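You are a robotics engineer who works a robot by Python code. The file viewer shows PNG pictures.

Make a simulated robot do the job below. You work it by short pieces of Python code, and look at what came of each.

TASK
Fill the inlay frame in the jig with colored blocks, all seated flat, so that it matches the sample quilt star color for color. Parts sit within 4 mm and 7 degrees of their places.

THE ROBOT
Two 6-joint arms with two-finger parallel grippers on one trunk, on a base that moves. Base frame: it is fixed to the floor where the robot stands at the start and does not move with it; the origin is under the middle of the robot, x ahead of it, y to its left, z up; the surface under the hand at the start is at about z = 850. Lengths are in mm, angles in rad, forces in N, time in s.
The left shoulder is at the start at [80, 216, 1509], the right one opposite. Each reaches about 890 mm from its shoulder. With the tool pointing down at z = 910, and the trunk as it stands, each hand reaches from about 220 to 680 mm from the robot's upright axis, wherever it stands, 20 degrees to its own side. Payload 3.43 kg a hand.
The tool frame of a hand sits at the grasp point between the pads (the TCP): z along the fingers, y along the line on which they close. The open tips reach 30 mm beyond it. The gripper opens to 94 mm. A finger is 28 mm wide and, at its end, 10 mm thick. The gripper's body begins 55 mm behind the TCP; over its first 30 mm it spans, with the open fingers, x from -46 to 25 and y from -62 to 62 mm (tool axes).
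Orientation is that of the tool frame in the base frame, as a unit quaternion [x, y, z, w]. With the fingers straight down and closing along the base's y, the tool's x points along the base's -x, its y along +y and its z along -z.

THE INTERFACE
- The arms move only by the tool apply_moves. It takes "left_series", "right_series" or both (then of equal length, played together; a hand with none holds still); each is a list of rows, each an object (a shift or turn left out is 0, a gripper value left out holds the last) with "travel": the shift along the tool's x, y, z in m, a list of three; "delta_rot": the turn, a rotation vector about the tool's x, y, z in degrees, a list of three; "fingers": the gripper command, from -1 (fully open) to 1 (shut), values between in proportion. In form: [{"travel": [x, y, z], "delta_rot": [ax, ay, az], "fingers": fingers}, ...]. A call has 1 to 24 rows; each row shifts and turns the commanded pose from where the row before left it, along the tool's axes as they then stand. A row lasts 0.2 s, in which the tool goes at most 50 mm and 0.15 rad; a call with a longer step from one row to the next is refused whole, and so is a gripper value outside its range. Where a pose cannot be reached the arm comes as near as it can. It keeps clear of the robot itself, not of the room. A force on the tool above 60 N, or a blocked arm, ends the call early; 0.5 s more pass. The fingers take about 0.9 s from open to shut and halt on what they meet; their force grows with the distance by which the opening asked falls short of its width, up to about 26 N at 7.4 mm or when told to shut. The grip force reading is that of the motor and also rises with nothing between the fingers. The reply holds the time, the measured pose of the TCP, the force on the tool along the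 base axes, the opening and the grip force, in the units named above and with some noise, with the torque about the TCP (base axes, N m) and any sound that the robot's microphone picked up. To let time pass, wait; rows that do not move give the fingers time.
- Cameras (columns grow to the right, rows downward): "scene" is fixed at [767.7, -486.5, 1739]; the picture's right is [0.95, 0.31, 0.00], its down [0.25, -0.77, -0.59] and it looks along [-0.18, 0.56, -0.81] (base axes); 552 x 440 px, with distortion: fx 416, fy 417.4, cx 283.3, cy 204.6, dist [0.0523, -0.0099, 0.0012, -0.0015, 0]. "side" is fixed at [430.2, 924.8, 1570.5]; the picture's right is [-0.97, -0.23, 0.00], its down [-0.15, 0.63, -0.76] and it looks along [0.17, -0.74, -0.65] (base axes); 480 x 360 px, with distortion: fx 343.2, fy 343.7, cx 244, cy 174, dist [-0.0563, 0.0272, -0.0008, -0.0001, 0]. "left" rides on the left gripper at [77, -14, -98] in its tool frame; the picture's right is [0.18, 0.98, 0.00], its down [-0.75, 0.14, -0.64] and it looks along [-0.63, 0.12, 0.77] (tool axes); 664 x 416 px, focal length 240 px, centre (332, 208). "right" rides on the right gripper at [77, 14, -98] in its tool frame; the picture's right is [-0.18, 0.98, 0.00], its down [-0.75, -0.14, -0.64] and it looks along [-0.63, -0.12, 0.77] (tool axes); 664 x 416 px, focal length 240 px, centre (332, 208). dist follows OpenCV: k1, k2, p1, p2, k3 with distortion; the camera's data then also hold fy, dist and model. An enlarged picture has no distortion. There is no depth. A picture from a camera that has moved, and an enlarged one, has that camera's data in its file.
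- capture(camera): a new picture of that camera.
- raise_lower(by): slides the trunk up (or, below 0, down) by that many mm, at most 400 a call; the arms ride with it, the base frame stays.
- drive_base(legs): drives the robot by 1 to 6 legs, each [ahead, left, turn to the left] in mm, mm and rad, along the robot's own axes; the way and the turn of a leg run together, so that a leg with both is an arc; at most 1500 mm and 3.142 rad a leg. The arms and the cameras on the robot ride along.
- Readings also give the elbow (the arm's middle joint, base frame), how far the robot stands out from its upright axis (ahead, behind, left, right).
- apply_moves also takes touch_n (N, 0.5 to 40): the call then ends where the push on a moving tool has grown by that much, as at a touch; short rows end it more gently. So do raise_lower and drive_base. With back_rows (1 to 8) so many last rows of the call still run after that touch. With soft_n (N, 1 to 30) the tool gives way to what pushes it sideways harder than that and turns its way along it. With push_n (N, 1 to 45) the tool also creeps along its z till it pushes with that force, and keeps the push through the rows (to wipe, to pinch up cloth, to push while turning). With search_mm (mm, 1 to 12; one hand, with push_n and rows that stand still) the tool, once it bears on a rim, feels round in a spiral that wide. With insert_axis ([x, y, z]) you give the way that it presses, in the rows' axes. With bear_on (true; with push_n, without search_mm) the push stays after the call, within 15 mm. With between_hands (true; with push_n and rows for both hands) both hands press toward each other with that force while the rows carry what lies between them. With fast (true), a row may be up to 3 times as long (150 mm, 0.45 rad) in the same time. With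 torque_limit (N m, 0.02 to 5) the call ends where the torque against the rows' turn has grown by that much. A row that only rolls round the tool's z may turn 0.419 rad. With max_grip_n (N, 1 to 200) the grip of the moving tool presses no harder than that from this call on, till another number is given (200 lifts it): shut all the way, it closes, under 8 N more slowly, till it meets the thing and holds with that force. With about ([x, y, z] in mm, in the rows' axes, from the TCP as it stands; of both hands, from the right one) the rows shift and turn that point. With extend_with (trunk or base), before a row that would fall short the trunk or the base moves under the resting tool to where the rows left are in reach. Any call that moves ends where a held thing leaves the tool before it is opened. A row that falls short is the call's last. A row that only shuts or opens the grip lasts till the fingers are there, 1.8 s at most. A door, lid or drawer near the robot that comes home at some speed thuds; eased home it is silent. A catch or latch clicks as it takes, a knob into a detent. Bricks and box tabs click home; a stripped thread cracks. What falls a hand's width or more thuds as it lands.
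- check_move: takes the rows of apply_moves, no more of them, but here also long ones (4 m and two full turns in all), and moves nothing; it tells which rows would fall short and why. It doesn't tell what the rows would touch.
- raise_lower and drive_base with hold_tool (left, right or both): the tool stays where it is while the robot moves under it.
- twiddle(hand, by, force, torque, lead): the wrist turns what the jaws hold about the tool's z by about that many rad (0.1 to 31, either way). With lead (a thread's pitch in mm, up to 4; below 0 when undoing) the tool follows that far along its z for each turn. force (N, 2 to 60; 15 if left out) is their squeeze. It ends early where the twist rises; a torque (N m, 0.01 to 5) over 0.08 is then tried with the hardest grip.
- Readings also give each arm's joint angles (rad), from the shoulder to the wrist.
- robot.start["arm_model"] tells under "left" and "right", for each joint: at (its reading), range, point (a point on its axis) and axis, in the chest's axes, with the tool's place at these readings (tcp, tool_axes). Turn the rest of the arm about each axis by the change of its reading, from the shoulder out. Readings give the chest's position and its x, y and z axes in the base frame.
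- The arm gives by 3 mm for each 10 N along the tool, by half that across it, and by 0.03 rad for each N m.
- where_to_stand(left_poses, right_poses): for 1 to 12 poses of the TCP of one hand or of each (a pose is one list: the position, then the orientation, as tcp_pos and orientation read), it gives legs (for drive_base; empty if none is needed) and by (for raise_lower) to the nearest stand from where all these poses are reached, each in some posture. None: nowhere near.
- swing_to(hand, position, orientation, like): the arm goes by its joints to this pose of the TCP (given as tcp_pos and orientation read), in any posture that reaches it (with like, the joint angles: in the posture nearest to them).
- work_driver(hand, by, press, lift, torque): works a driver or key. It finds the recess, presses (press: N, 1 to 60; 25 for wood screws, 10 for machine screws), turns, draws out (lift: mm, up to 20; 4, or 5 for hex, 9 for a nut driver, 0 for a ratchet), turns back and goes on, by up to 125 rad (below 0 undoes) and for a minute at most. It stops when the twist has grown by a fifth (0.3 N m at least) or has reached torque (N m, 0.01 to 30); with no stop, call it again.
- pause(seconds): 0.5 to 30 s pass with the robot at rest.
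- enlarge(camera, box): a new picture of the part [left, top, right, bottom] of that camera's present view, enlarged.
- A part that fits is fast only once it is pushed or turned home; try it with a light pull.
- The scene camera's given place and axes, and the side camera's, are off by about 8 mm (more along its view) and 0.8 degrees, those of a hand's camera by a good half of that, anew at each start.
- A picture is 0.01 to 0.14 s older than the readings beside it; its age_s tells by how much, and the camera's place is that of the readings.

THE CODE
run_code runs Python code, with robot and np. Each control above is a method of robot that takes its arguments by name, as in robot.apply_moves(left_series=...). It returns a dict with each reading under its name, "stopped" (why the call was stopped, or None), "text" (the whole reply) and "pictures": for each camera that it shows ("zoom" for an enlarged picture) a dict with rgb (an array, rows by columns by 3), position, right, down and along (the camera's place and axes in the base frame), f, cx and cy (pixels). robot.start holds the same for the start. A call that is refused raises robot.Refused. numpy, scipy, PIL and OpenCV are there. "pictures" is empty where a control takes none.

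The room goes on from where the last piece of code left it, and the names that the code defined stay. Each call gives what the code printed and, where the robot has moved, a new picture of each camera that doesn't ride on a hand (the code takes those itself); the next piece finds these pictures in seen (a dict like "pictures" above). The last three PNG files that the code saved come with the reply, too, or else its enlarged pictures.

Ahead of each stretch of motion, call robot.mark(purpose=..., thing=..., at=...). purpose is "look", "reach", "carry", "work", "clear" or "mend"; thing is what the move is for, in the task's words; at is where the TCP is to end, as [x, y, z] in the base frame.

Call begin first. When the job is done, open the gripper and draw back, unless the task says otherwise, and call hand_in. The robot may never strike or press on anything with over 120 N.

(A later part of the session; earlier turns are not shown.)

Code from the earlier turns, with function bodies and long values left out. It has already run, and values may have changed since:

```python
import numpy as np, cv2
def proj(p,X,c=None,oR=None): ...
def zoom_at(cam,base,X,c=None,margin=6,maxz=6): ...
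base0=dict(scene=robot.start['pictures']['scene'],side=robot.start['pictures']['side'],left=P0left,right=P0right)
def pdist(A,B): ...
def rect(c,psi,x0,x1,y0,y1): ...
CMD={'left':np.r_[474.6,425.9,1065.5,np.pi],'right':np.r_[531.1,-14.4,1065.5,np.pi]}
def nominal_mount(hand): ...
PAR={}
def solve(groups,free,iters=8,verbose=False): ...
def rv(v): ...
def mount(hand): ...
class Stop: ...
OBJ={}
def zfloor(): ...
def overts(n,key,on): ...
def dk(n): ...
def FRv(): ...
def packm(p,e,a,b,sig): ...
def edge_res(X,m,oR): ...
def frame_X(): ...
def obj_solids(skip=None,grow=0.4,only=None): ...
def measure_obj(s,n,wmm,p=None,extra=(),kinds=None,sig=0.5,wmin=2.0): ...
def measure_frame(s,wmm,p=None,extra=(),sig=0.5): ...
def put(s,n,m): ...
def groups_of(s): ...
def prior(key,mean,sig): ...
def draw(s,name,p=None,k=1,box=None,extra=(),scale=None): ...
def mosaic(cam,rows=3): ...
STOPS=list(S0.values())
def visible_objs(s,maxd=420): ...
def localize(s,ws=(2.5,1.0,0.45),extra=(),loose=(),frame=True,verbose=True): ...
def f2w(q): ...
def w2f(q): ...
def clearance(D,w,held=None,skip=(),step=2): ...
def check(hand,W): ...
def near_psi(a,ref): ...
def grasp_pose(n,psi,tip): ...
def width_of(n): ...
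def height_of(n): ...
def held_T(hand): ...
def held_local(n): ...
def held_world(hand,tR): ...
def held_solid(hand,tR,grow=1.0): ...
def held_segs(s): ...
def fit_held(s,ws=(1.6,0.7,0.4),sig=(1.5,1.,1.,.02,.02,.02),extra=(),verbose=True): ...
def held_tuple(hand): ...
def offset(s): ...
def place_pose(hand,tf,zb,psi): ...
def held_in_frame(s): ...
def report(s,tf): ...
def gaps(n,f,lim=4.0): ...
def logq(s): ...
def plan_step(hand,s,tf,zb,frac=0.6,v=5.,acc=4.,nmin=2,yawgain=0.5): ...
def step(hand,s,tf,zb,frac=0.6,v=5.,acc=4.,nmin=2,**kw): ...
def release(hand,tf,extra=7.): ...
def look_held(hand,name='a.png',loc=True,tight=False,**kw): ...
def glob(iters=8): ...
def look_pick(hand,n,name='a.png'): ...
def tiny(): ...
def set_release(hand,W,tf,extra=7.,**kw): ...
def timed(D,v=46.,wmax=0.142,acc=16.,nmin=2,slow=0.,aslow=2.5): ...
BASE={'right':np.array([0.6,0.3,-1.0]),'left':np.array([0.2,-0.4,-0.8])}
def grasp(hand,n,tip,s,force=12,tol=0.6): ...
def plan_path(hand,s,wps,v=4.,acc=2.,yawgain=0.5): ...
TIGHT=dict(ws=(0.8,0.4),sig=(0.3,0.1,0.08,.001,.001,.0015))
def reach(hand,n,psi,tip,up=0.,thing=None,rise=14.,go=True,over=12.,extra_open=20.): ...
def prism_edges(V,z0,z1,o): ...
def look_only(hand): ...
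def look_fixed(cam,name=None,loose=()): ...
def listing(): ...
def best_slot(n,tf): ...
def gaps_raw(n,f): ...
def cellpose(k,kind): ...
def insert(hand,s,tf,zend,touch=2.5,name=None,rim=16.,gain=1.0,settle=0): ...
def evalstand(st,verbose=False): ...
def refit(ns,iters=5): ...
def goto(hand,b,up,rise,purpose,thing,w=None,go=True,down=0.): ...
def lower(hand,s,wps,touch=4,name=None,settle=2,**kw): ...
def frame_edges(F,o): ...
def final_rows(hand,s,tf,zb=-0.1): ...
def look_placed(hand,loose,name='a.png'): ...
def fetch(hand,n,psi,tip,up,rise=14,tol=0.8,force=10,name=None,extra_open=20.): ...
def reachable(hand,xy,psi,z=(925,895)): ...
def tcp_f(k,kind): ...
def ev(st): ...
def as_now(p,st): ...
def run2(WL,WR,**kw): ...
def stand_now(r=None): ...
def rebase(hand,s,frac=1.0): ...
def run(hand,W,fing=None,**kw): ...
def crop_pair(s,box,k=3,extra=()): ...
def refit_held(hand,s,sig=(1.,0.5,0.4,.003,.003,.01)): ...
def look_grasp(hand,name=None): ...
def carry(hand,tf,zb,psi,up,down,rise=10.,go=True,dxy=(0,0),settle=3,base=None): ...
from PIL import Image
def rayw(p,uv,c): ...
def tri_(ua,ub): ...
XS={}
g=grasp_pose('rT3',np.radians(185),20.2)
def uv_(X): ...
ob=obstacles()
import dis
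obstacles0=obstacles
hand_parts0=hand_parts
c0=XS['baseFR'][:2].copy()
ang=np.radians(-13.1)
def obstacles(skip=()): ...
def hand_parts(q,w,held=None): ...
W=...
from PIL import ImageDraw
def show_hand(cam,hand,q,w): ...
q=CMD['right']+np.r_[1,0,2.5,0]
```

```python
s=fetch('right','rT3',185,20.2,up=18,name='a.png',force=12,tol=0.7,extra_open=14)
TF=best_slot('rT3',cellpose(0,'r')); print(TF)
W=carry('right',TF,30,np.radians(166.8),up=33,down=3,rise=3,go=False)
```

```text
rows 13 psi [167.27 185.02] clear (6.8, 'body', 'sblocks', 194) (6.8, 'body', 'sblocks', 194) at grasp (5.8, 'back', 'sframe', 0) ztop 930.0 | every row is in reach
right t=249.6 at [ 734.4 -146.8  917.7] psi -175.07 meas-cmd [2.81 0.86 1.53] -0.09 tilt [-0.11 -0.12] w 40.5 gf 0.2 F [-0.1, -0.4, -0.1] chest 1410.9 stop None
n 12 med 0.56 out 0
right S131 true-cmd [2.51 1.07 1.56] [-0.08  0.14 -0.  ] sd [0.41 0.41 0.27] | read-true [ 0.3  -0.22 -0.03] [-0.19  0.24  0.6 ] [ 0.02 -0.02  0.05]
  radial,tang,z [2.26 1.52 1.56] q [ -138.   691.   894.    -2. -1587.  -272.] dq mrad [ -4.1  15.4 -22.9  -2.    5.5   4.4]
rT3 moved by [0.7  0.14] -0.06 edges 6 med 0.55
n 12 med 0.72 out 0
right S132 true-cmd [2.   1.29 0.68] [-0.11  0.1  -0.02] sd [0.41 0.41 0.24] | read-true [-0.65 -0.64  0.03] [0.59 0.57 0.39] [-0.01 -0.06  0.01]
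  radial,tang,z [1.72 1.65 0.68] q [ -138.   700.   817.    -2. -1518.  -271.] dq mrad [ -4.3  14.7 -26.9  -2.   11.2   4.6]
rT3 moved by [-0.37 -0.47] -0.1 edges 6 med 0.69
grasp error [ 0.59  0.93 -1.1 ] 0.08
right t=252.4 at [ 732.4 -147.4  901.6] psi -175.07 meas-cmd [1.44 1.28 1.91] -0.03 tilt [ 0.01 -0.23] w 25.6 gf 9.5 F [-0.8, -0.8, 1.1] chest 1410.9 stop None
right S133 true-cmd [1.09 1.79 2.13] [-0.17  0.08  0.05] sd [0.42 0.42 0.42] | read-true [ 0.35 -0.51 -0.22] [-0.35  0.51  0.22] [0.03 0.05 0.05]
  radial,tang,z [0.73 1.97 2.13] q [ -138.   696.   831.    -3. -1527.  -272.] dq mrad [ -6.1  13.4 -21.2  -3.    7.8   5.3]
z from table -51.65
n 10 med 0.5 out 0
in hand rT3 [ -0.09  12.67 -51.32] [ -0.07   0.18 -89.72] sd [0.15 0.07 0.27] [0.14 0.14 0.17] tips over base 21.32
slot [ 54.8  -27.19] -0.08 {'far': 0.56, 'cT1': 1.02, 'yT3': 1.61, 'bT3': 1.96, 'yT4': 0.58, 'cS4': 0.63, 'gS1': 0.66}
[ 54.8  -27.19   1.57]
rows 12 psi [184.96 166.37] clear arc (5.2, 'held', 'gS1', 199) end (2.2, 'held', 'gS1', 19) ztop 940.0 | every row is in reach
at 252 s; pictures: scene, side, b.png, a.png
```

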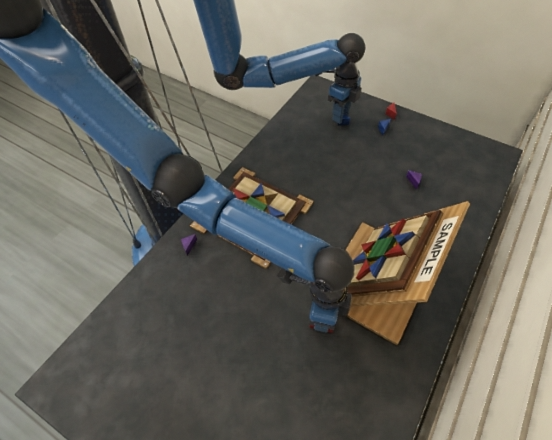

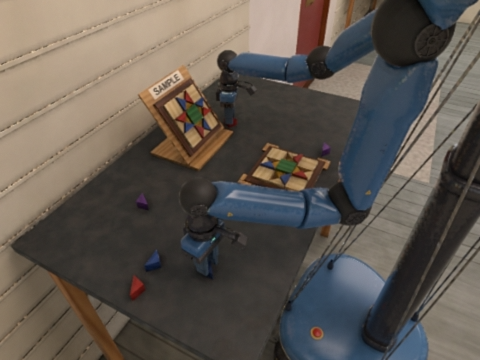

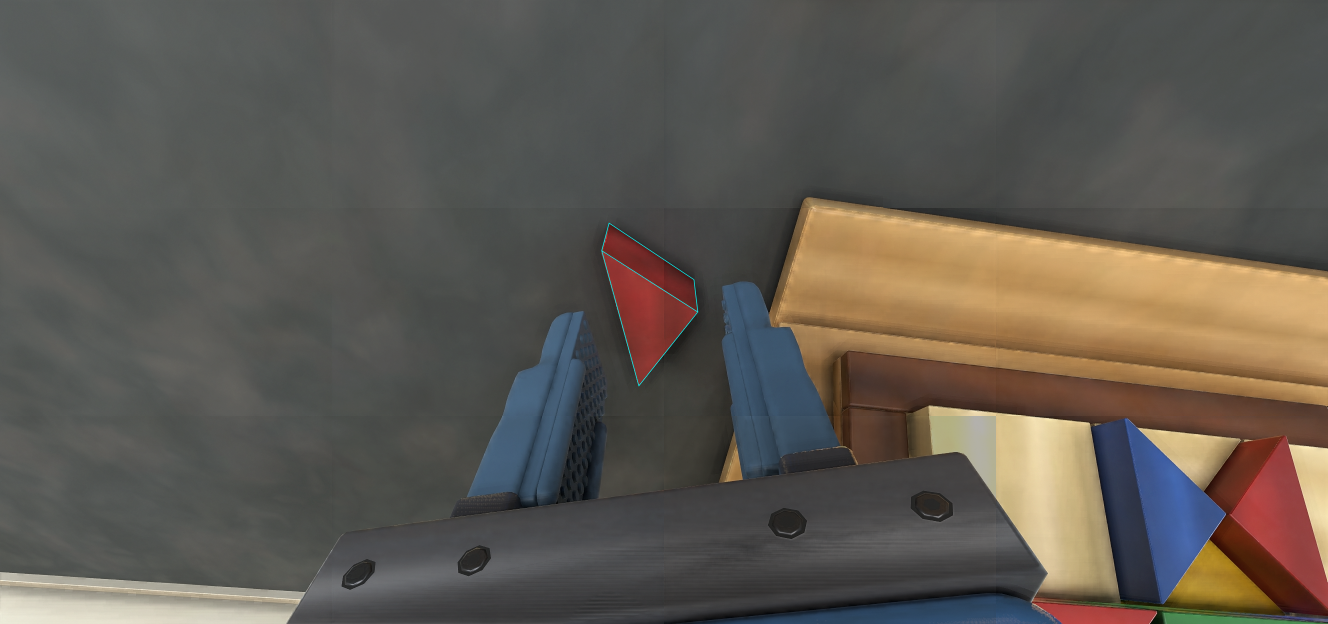

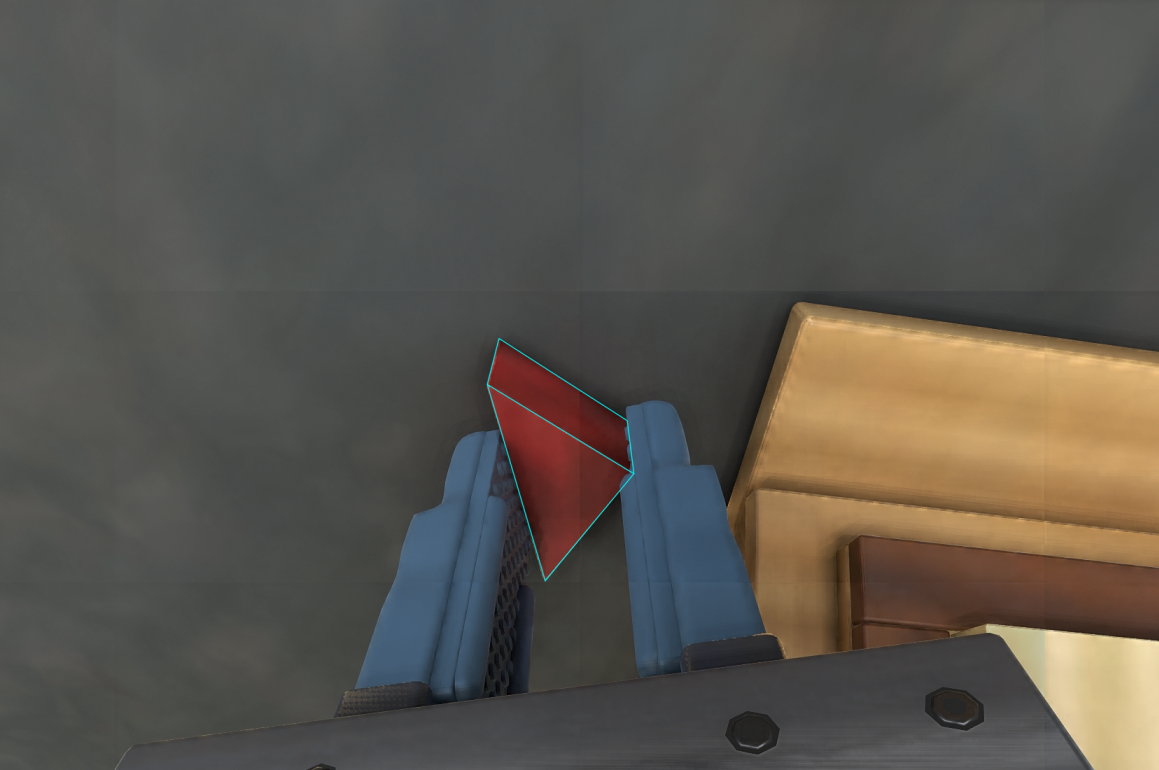

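```python
W=carry('right',TF,30.5,np.radians(166.8),up=34,down=4,rise=3,base=np.array([1.2,0.7,1.8]))
s=look_held('right',name='a.png',**TIGHT); report(s,TF); STOPS.append(s)
```

```text
rows 12 psi [184.96 166.37] clear arc (6.9, 'held', 'gS1', 199) end (2.9, 'held', 'gS1', 19) ztop 942.0 | every row is in reach
right t=255.5 at [535.8  52.4 938.5] psi 166.45 meas-cmd [2.04 0.54 2.18] 0.07 tilt [-0.21  0.14] w 25.6 gf 9.9 F [0.3, -0.3, 0.2] chest 1410.9 stop None
n 10 med 1.58 out 2
in hand rT3 [  0.01  12.77 -51.34] [ -0.08   0.2  -89.74] sd [0.07 0.04 0.08] [0.05 0.06 0.08] tips over base 21.34
n 84 med 0.61 out 4
right S134 true-cmd [ 1.48 -0.23  2.07] [ 0.08  0.21 -0.06] sd [0.05 0.05 0.04] | read-true [0.57 0.77 0.1 ] [-0.3   1.68 -0.86] [-0.03 -0.02  0.12]
held at [ 54.97 -28.1 ] err [ 0.16 -0.91 -0.08] base over floor 30.75 corners [30.8  30.76 30.74]
gaps {'far': 0.4, 'cT1': 1.53, 'yT3': 2.34, 'bT3': 2.75, 'yT4': 1.37, 'cS4': -0.32, 'gS1': 1.23}
  radial,tang,z [ 1.38 -0.58  2.07] q [ -567.   103.  1864.     2. -1969.   482.] dq mrad [  1.7  12.  -10.2   2.   -3.8  -2. ]
at 256 s; pictures: scene, side, a.png
```

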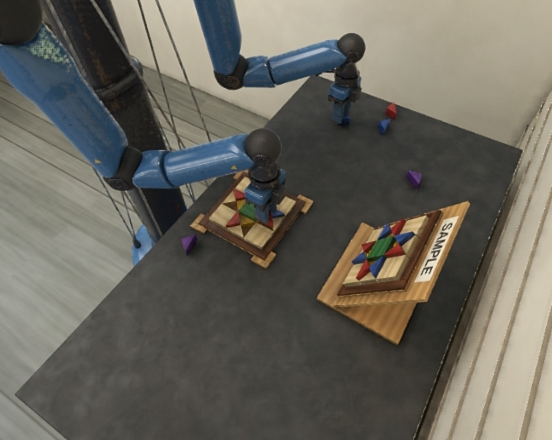

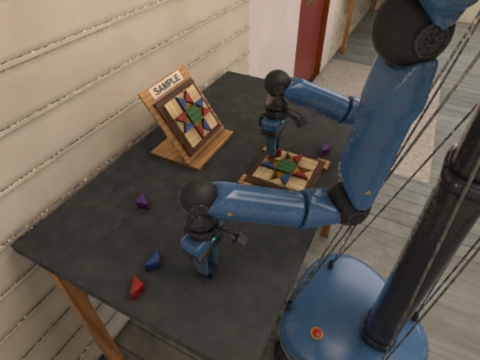

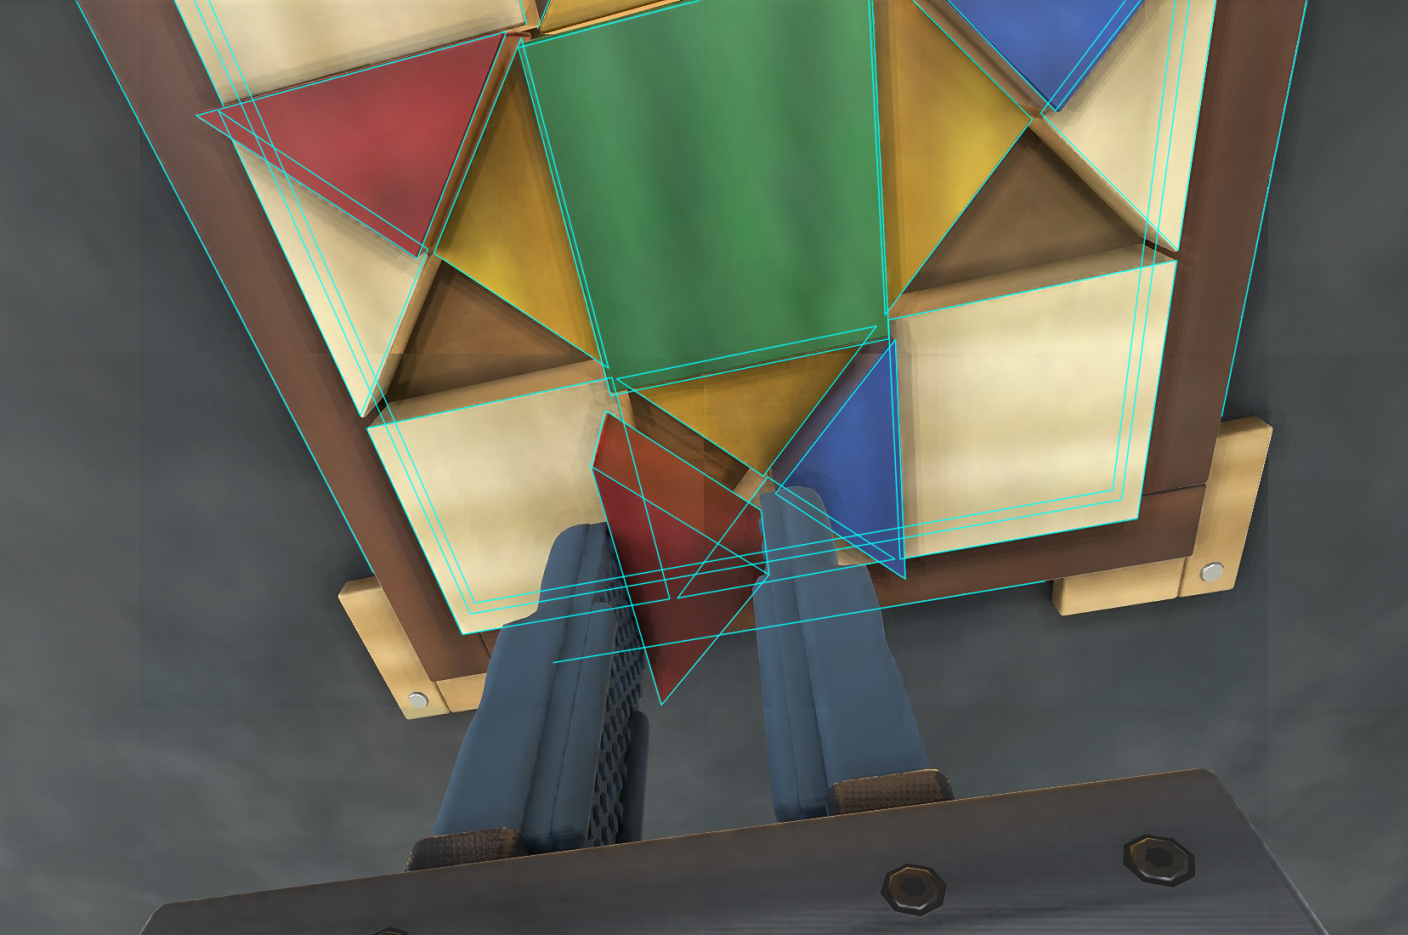

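```python
s=look_held('right',name=None,ws=(1.2,0.5),sig=(0.6,0.5,0.3,.012,.012,.01)); report(s,TF)
s=lower('right',s,[(TF+[0.75,-0.35,0],27),(TF+[0.75,-0.3,0],18.5)],touch=2.5,v=4,settle=2,name='a.png')
```

```text
n 10 med 1.19 out 1
in hand rT3 [ -0.32  12.65 -51.53] [ -0.61   0.86 -89.75] sd [0.15 0.1  0.24] [0.26 0.28 0.18] tips over base 21.53
n 84 med 0.6 out 4
right S135 true-cmd [ 1.47 -0.23  2.07] [ 0.08  0.21 -0.06] sd [0.05 0.05 0.04] | read-true [0.57 0.76 0.1 ] [-0.29  1.68 -0.86] [-0.03 -0.02  0.11]
held at [ 55.3  -27.98] err [ 0.49 -0.79 -0.09] base over floor 30.56 corners [30.84 30.27 30.85]
gaps {'far': 0.07, 'cT1': 1.21, 'yT3': 2.48, 'bT3': 2.89, 'yT4': 1.52, 'cS4': -0.2, 'gS1': 1.37}
  radial,tang,z [ 1.37 -0.58  2.07] q [ -567.   103.  1864.     2. -1969.   482.] dq mrad [  1.7  12.  -10.2   2.   -3.8  -2. ]
path [  0.36   0.42 -12.06] 0.0 5
right t=257.1 at [535.7  52.2 926.7] psi 166.45 meas-cmd [ 1.58 -0.08  2.43] 0.07 tilt [-0.21  0.14] w 25.6 gf 10.1 F [0.2, -0.1, -0.7] chest 1410.9 stop None
n 10 med 1.52 out 1
in hand rT3 [ -0.31  12.63 -51.54] [ -0.62   0.86 -89.79] sd [0.07 0.04 0.08] [0.06 0.06 0.08] tips over base 21.54
n 82 med 0.63 out 3
right S136 true-cmd [ 1.29 -0.74  3.01] [ 0.09  0.22 -0.07] sd [0.04 0.04 0.03] | read-true [ 0.29  0.66 -0.58] [-0.15  0.25 -1.09] [-0.03  0.01  0.09]
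held at [ 55.48 -28.01] err [ 0.67 -0.82 -0.13] base over floor 19.43 corners [19.72 19.14 19.72]
gaps {'far': -0.11, 'cT1': 1.1, 'yT3': 2.62, 'bT3': 3.06, 'yT4': 1.68, 'cS4': -0.25, 'gS1': 1.51}
  radial,tang,z [ 1.07 -1.04  3.01] q [ -565.    94.  1838.     2. -1936.   482.] dq mrad [ 4.6 10.3 -6.1  2.  -8.2 -2.8]
at 257 s; pictures: scene, side, a.png
```

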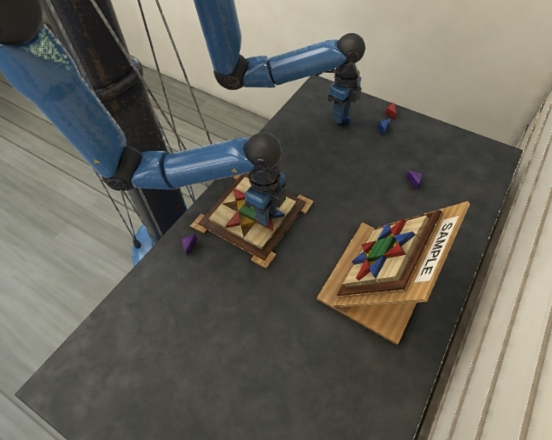

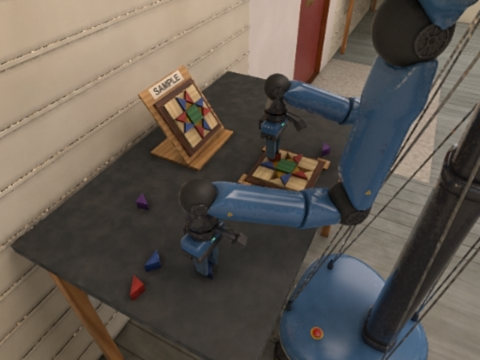

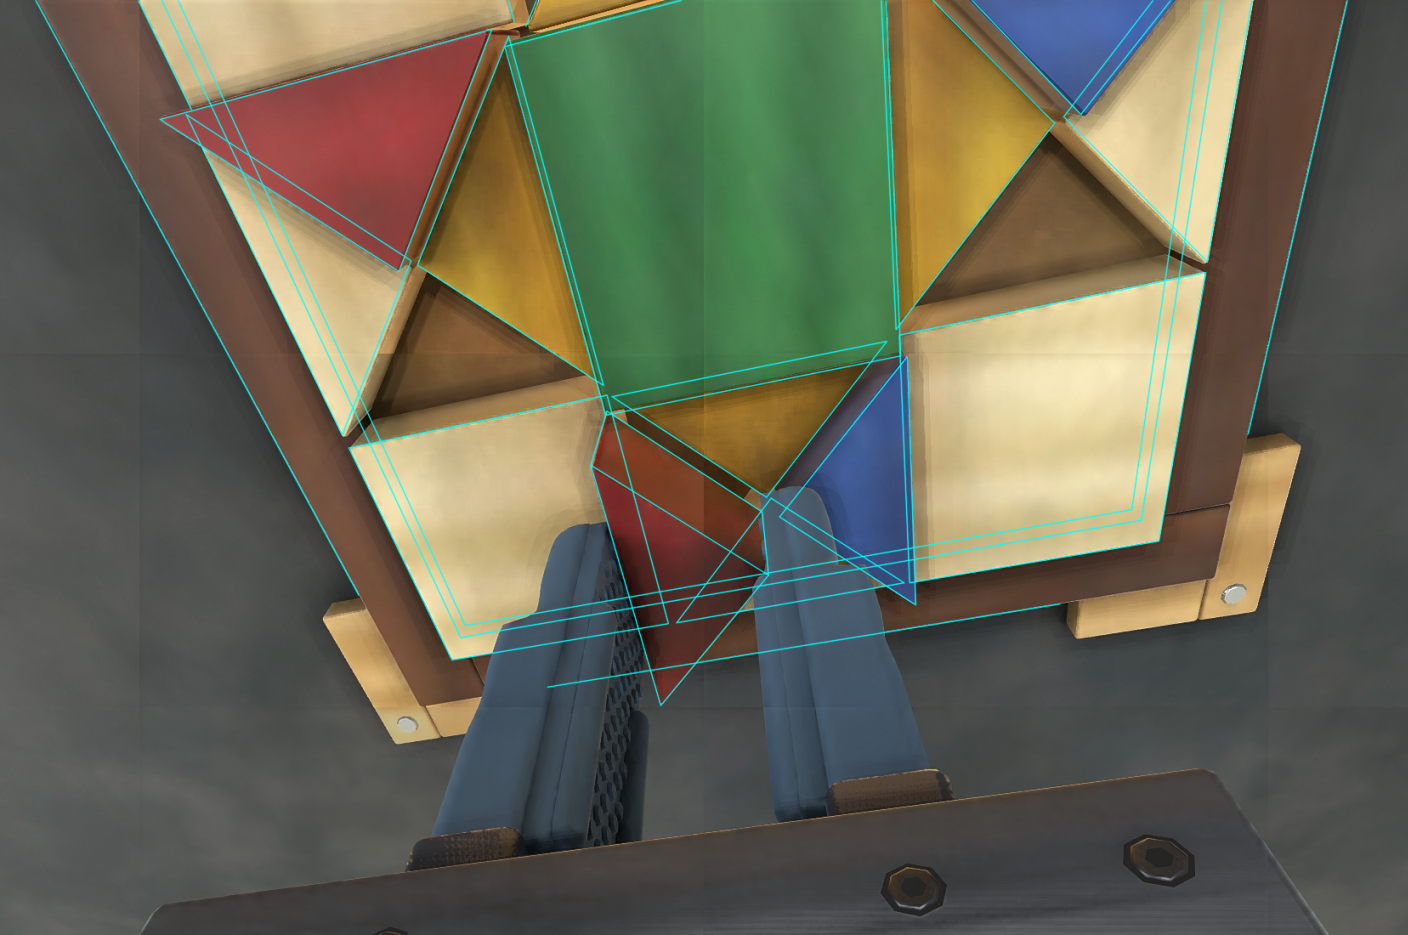

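```python
crop_pair(s,[1160,440,1460,860],k=2,extra=held_segs(s))
print(s.meas.keys())
```

```text
dict_keys([('cS1', 'cS1_p2', 'floor'), ('yT1', 'yT1_p7', 'floor'), ('cT3', 'cT3_p9', 'floor'), ('yT2', 'yT2_p11', 'floor'), ('rT1', 'rT1_p15', 'floor'), ('yT3', 'yT3_p12', 'floor'), ('cT4', 'cT4_p10', 'floor'), ('bT3', 'bT3_p5', 'floor'), ('cS3', 'cS3_p0', 'floor'), ('yT4', 'yT4_p4', 'floor'), ('bT4', 'bT4_p14', 'floor'), ('cS4', 'cS4_p1', 'floor'), ('gS1', 'gS1_p13', 'floor'), ('F',)])
('cam', 'HELD', 'prior', 'PAR', 'copy', 'held_local', 'p', 'held_world', 'tool', 'T', 'oR', 'solids', 'list', 'prism_edges', 'find_edge', 'max', 'packm', 'np', 'array', 'solve', 'held', 'print', 'degrees', 'round') ('s', 'ws', 'sig', 'extra', 'verbose', 'n', 'key', 'pr', 'V', 'hg', 'p', 'w', 'o', 'Rp', 'Xw', 'oR', 'so', 'i', 'j', 'kd', 'e', 'fn', 'sd', 'q')
at 257 s; pictures: none, as the robot has not moved
```

```python
Image.fromarray(crop_pair(s,[1160,440,1460,860],k=2.6 if False else 3,extra=held_segs(s))).save('a.png'); print(s.held if not isinstance(s.held,tuple) else [type(x) for x in s.held])
```

```text
[<class 'str'>, <class 'numpy.ndarray'>, <class 'numpy.ndarray'>]
at 257 s; pictures: a.png
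```

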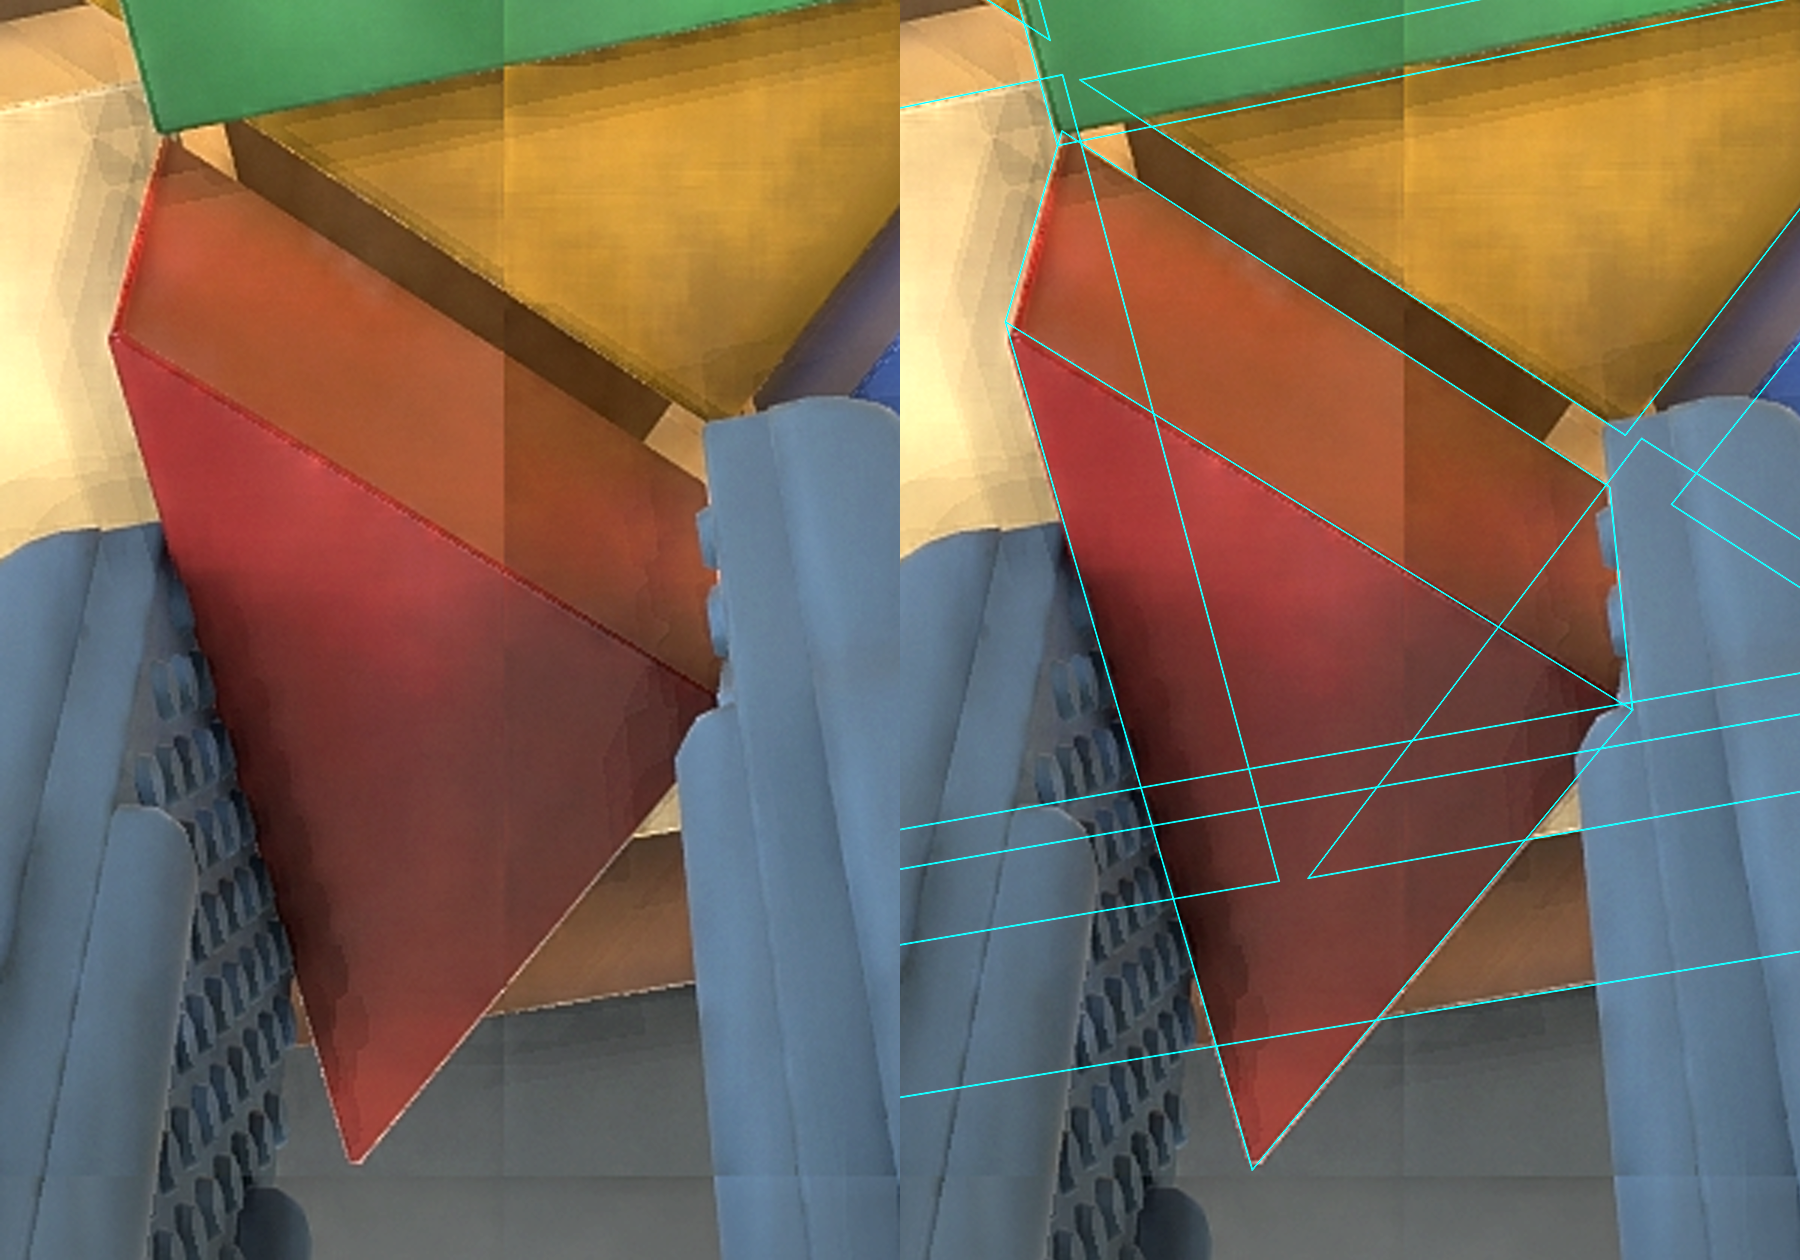

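```python
PAR['Hright']=np.r_[-0.12,12.73,-51.42,np.radians([-0.25,0.42,-89.75])]
PAR[OBJ['gS1'][0]]=f2w(np.array([1.15,-0.45,w2f(PAR[OBJ['gS1'][0]])[2]]))
report(s,TF); TF=best_slot('rT3',cellpose(0,'r'))
s=lower('right',s,[(TF+[0.1,-0.1,0],17.2)],touch=None,v=2,settle=3)
```

```text
held at [ 55.28 -28.11] err [ 0.48 -0.92 -0.09] base over floor 19.55 corners [19.68 19.47 19.64]
gaps {'far': 0.08, 'cT1': 1.31, 'yT3': 2.57, 'bT3': 2.98, 'yT4': 1.6, 'cS4': -0.33, 'gS1': 1.75}
  radial,tang,z [ 1.07 -1.04  3.01] q [ -565.    94.  1838.     2. -1936.   482.] dq mrad [ 4.6 10.3 -6.1  2.  -8.2 -2.8]
slot [ 54.76 -27.2 ] -0.1 {'far': 0.61, 'cT1': 1.06, 'yT3': 1.57, 'bT3': 1.94, 'yT4': 0.56, 'cS4': 0.61, 'gS1': 1.01}
path [-0.23  0.88 -2.35] 0.0 3
right t=258.4 at [535.4  54.8 925. ] psi 166.45 meas-cmd [1.51 1.64 3.09] 0.07 tilt [-0.21  0.14] w 25.6 gf 9.7 F [0.2, 0.6, -0.1] chest 1410.9 stop None
n 10 med 1.44 out 2
in hand rT3 [ -0.04  12.7  -51.43] [ -0.25   0.42 -89.78] sd [0.07 0.05 0.08] [0.05 0.06 0.08] tips over base 21.43
n 82 med 0.62 out 4
right S137 true-cmd [1.27 0.48 2.66] [ 0.08  0.24 -0.06] sd [0.03 0.04 0.03] | read-true [0.24 1.16 0.43] [0.05 0.29 0.25] [-0.01  0.04  0.11]
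held at [ 54.46 -26.11] err [-0.29  1.1  -0.09] base over floor 16.84 corners [16.97 16.76 16.92]
gaps {'far': 0.9, 'cT1': 0.46, 'yT3': 1.88, 'bT3': 0.98, 'yT4': -0.39, 'cS4': 1.66, 'gS1': 0.71}
  radial,tang,z [1.34 0.15 2.66] q [ -572.    94.  1829.     2. -1927.   487.] dq mrad [-0.  11.9 -9.4  2.  -6.5 -0.2]
at 258 s; pictures: scene, side, z.png
```

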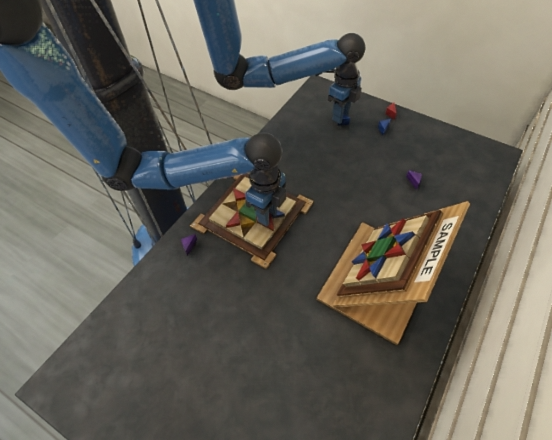

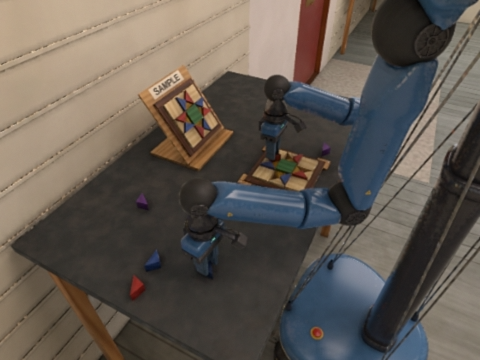

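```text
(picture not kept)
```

```python
f,z,_=held_in_frame(s)
s=lower('right',s,[(f+[0.15,-0.35,0],z)],touch=None,v=2,settle=1)
```

```text
path [ 0.07 -0.38  0.  ] 0.0 1
right t=258.9 at [535.4  54.5 924.8] psi 166.45 meas-cmd [1.45 1.71 2.89] 0.07 tilt [-0.21  0.14] w 25.6 gf 10.8 F [-1.0, -0.4, 0.4] chest 1410.9 stop None
n 10 med 1.76 out 2
in hand rT3 [ -0.1   12.73 -51.43] [ -0.25   0.43 -89.79] sd [0.07 0.05 0.08] [0.06 0.06 0.08] tips over base 21.43
n 82 med 0.63 out 2
right S138 true-cmd [ 1.55 -0.18  2.3 ] [ 0.06  0.24 -0.09] sd [0.03 0.04 0.03] | read-true [-0.1   1.89  0.59] [-1.01  1.04  0.43] [-0.06  0.05  0.01]
held at [ 55.09 -27.07] err [ 0.33  0.14 -0.14] base over floor 16.48 corners [16.59 16.4  16.56]
gaps {'far': 0.28, 'cT1': 0.69, 'yT3': 1.67, 'bT3': 2.12, 'yT4': 0.72, 'cS4': 0.68, 'gS1': 1.34}
  radial,tang,z [ 1.46 -0.55  2.3 ] q [ -569.    94.  1827.     2. -1925.   485.] dq mrad [  2.   11.9 -11.5   2.   -4.4  -1.2]
at 259 s; pictures: scene, side, z.png
```

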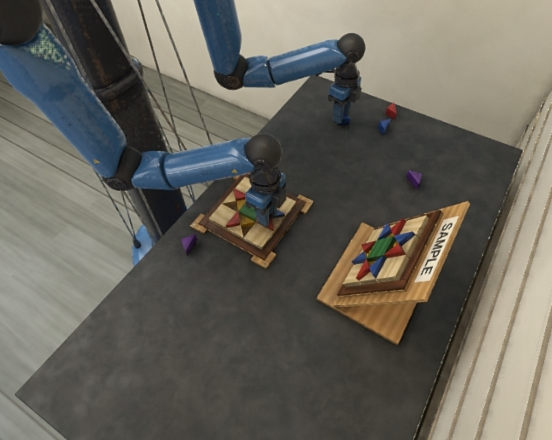

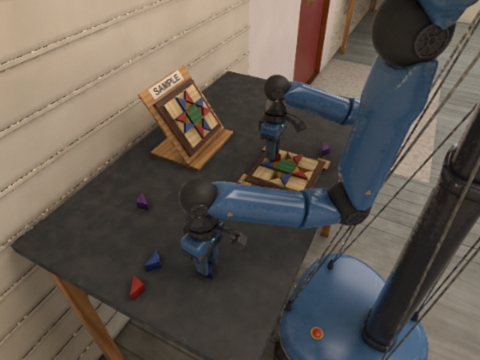

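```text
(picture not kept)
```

```python
s=insert('right',s,TF,5.6,touch=2.5,gain=0.5,name='a.png',settle=1)
```

```text
insert [-0.18 -0.03] 0.0 [15.3 13.9 11.4  8.1  5.6]
right t=260.5 at [534.7  53.1 913.9] psi 166.45 meas-cmd [0.92 0.34 2.87] 0.07 tilt [-0.21  0.14] w 25.6 gf 10.7 F [0.2, -0.1, -0.2] chest 1410.9 stop None
n 6 med 1.04 out 0
in hand rT3 [  0.06  12.76 -51.41] [ -0.26   0.43 -89.74] sd [0.08 0.05 0.08] [0.06 0.06 0.08] tips over base 21.41
n 84 med 0.53 out 3
right S139 true-cmd [ 1.08 -0.3   2.51] [ 0.09  0.23 -0.04] sd [0.02 0.03 0.03] | read-true [-0.16  0.64  0.35] [-0.07  0.84  0.31] [-0.05  0.02  0.01]
held at [ 54.35 -27.37] err [-0.41 -0.17 -0.04] base over floor 5.83 corners [5.96 5.75 5.91]
gaps {'far': 1.02, 'cT1': 1.45, 'yT3': 1.4, 'bT3': 1.79, 'yT4': 0.41, 'cS4': 0.42, 'gS1': 0.6}
  radial,tang,z [ 0.97 -0.56  2.51] q [ -569.    86.  1805.     2. -1894.   483.] dq mrad [ 2.  10.9 -7.   2.  -6.8 -3.2]
at 260 s; pictures: scene, side, a.png
```

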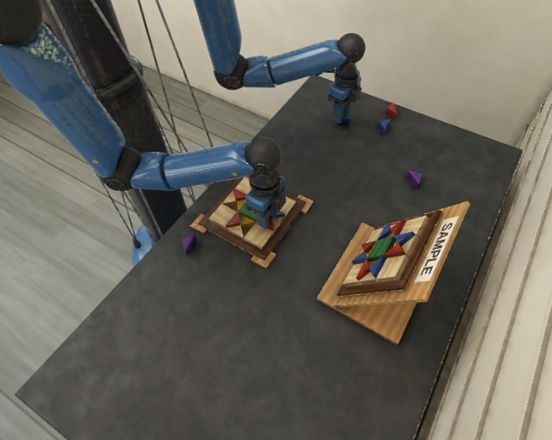

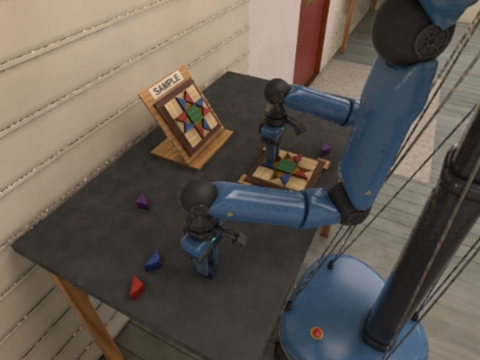

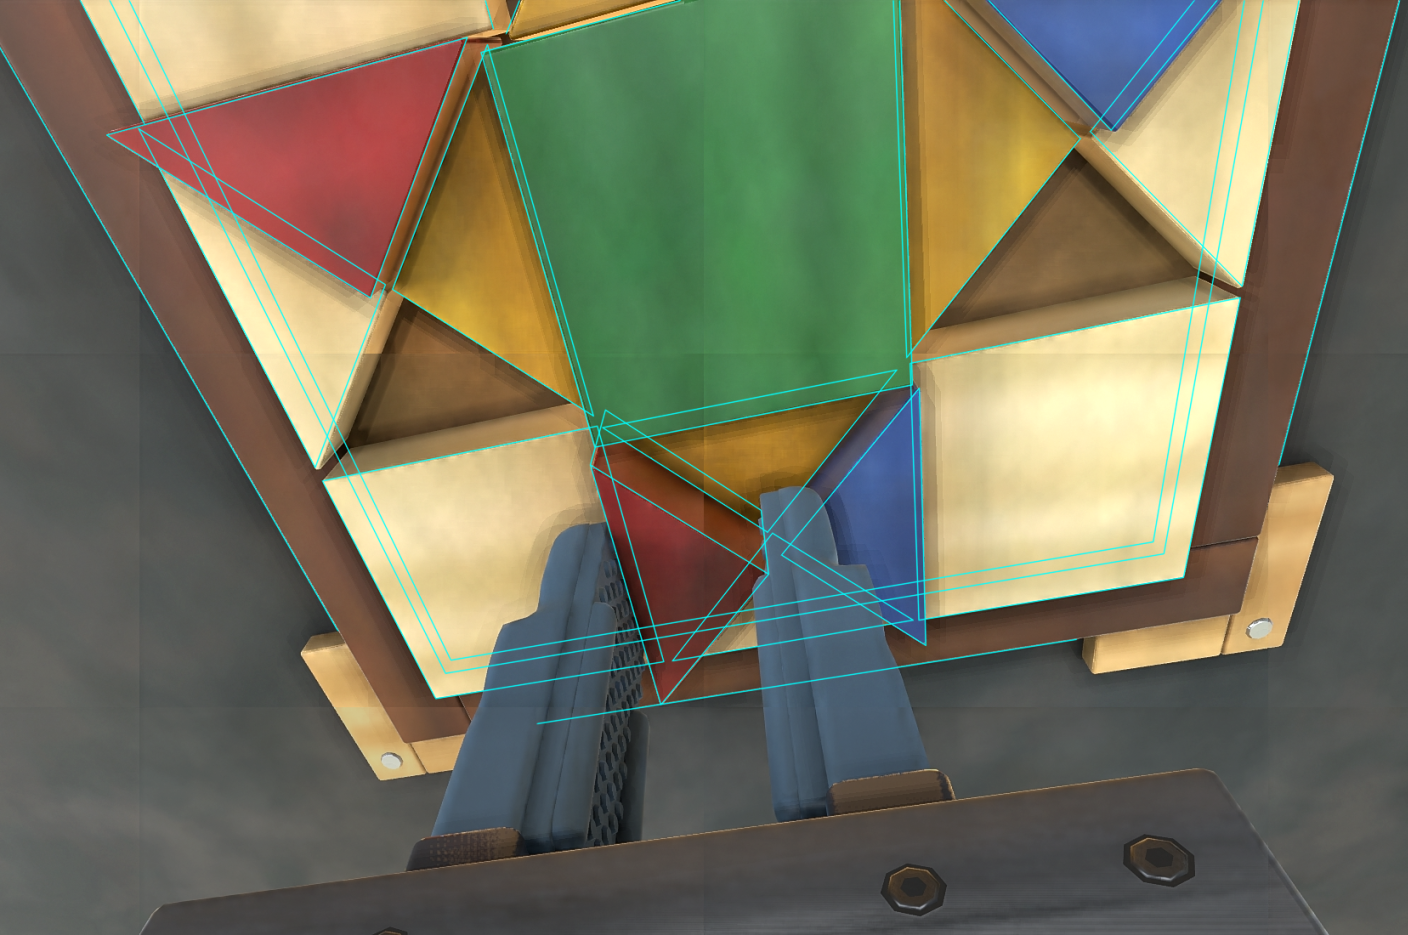

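```python
f,z,_=held_in_frame(s); release('right',f,extra=8)
s=look_placed('right',['rT3'])
```

```text
right t=261.2 at [534.9  53.  913.6] psi 166.45 meas-cmd [1.12 0.24 2.57] 0.07 tilt [-0.33  0.15] w 33.7 gf 0.0 F [0.5, 0.0, 0.0] chest 1410.9 stop None
n 96 med 0.55 out 2
right S140 true-cmd [ 1.23 -0.37  2.1 ] [ 0.08  0.26 -0.05] sd [0.02 0.03 0.03] | read-true [-0.11  0.61  0.46] [-0.06  0.88  0.41] [-0.05  0.01  0.01]
  radial,tang,z [ 1.11 -0.66  2.1 ] q [ -569.    86.  1803.     2. -1892.   483.] dq mrad [ 2.  10.9 -9.   2.  -4.8 -3.2]
rT3 at [ 54.6  -27.43] 0.33 {'far': 0.76, 'cT1': 1.47, 'yT3': 1.78, 'bT3': 1.86, 'yT4': 0.48, 'cS4': 0.22, 'gS1': 0.96} edges 4 0.68
at 261 s; pictures: scene, side, a.png
```

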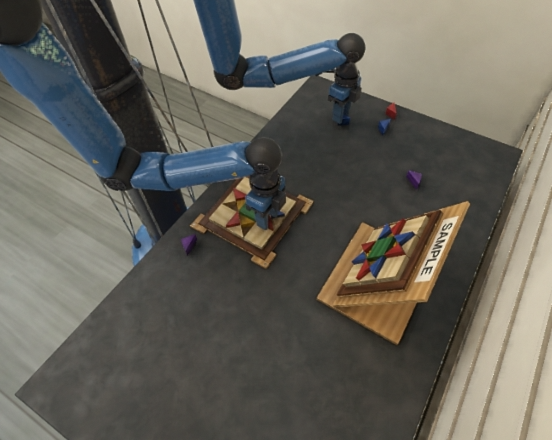

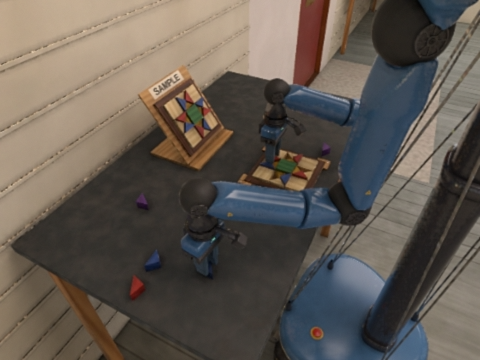

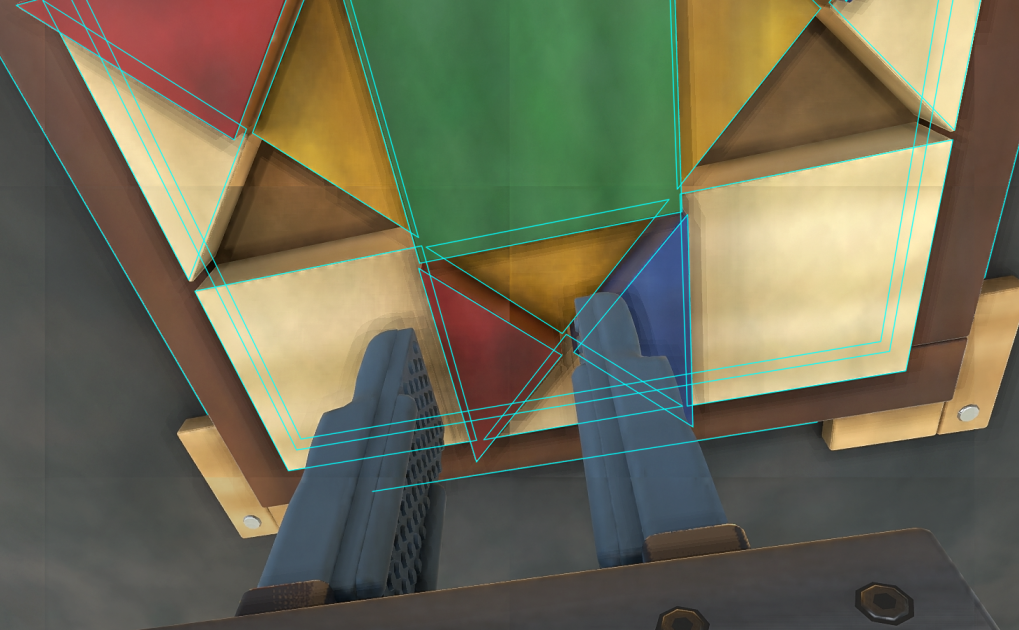

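```python
goto('right',[480,-300,975,np.radians(200)],up=14,rise=4,purpose='clear',thing='red triangle',w=60,go=False)
goto('right',[480,-300,975,np.radians(200)],up=14,rise=4,purpose='clear',thing='red triangle',w=60)
look_fixed('scene'); 
TF=best_slot('bT1',cellpose(3,'b')); print(TF)
W=carry('left',TF,30,np.radians(76.8),up=36,down=4,rise=4,go=False,base=np.array([0.8,-1.5,1.1]))
```

```text
rows 12 (12.9, 'tip', 'rT3', 0) right hand would fall short: row 4, 5, 6, 8 (row 4: joint 5 at its end (1 is at the shoulder); short by 43.0 mm and 0.07 rad; the last pose is in reach with the trunk moved by 50.0 mm; with extend_with the robot looks for a place from which the rows are in reach)
rows 12 (12.9, 'tip', 'rT3', 0) right hand would fall short: row 4, 5, 6, 8 (row 4: joint 5 at its end (1 is at the shoulder); short by 43.0 mm and 0.07 rad; the last pose is in reach with the trunk moved by 50.0 mm; with extend_with the robot looks for a place from which the rows are in reach)
Traceback (most recent call last):
  File "code137", line 2, in <module>
    goto('right',[480,-300,975,np.radians(200)],up=14,rise=4,purpose='clear',thing='red triangle',w=60)
    ~~~~^^^^^^^^^^^^^^^^^^^^^^^^^^^^^^^^^^^^^^^^^^^^^^^^^^^^^^^^^^^^^^^^^^^^^^^^^^^^^^^^^^^^^^^^^^^^^^^
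  File "code59", line 9, in goto
    assert c1[0]>4.5 and 'every row is in reach' in c['text']
           ^^^^^^^^^^^^^^^^^^^^^^^^^^^^^^^^^^^^^^^^^^^^^^^^^^
AssertionError
at 261 s; pictures: scene, side
```

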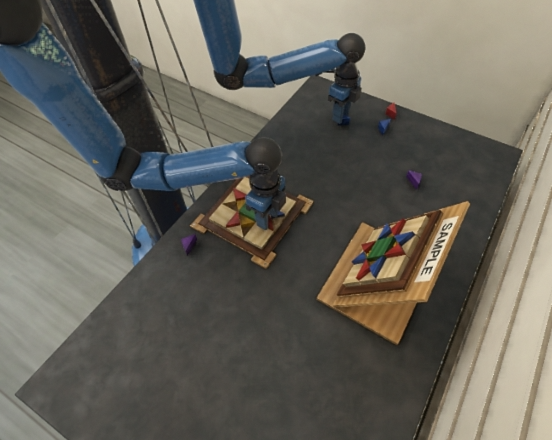

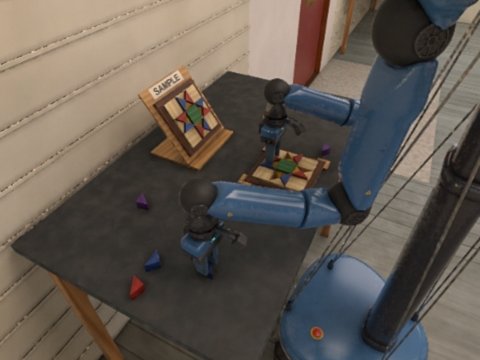

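```python
goto('right',[520,-300,942,np.radians(185)],up=14,rise=4,purpose='clear',thing='red triangle',w=60)
look_fixed('scene'); 
TF=best_slot('bT1',cellpose(3,'b')); print(TF)
W=carry('left',TF,30,np.radians(76.8),up=36,down=4,rise=4,go=False,base=np.array([0.8,-1.5,1.1]))
```

```text
rows 11 (12.9, 'tip', 'rT3', 0) every row is in reach
right t=264.0 at [ 522.6 -298.9  944.1] psi -174.73 meas-cmd [2.6 1.1 2.1] 0.27 tilt [0.11 0.12] w 59.7 gf 0.1 F [-0.9, -0.7, -0.5] chest 1410.9 stop None
slot [ 26.77 -54.35] 0.08 {'right': 1.01, 'rT1': 1.6, 'yT3': 0.99, 'cT4': 1.76, 'yT4': 1.51, 'rT3': 1.83, 'cS4': 1.04, 'gS1': 1.24}
[ 26.77 -54.35   3.14]
rows 16 psi [159.21  77.39] clear arc (7.1, 'held', 'gS1', 199) end (3.1, 'held', 'gS1', 19) ztop 942.0 | every row is in reach
at 264 s; pictures: scene, side, 2349_zoom.png
```

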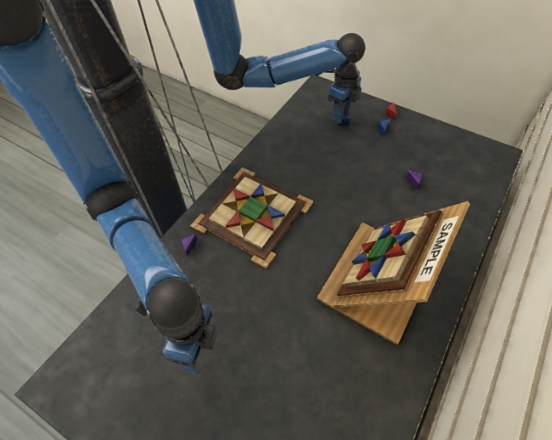

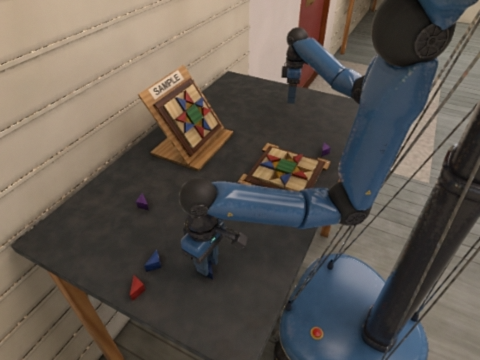

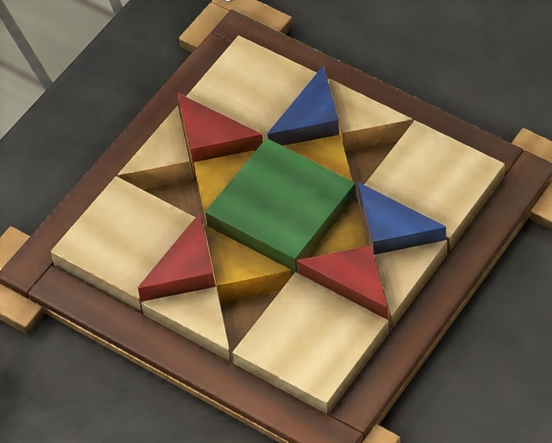

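```python
W=carry('left',TF,30,np.radians(76.8),up=37,down=4,rise=4,base=np.array([0.8,-1.5,1.0]))
s=look_held('left',name='a.png',**TIGHT); report(s,TF); STOPS.append(s)
```

```text
rows 16 psi [159.21  77.39] clear arc (7.2, 'held', 'gS1', 199) end (3.2, 'held', 'gS1', 19) ztop 943.0 | every row is in reach
left t=267.8 at [486.6  26.  936.3] psi 77.66 meas-cmd [1.11 0.58 1.03] 0.27 tilt [-0.03 -0.32] w 25.6 gf 13.3 F [-0.1, -0.1, -0.1] chest 1410.9 stop None
n 10 med 1.27 out 0
in hand bT1 [ -0.95 -12.78 -49.99] [-0.03  0.27 89.45] sd [0.07 0.04 0.08] [0.05 0.06 0.07] tips over base 19.99
n 92 med 0.79 out 2
left S141 true-cmd [ 0.93 -1.13  0.54] [-0.28  0.05  0.39] sd [0.04 0.04 0.03] | read-true [0.18 1.71 0.49] [ 0.17 -0.27  0.04] [-0.05  0.08 -0.06]
held at [ 26.84 -54.14] err [0.07 0.21 0.42] base over floor 29.53 corners [29.51 29.78 29.28]
gaps {'right': 1.23, 'rT1': 1.64, 'yT3': 0.76, 'cT4': 1.82, 'yT4': 1.64, 'rT3': 1.96, 'cS4': 0.78, 'gS1': 1.02}
  radial,tang,z [1.44 0.3  0.54] q [ -756.   122.  1831.     5. -1950.  -707.] dq mrad [ 7.9  2.4 -4.2  5.   4.8 -2.5]
at 268 s; pictures: scene, side, a.png
```

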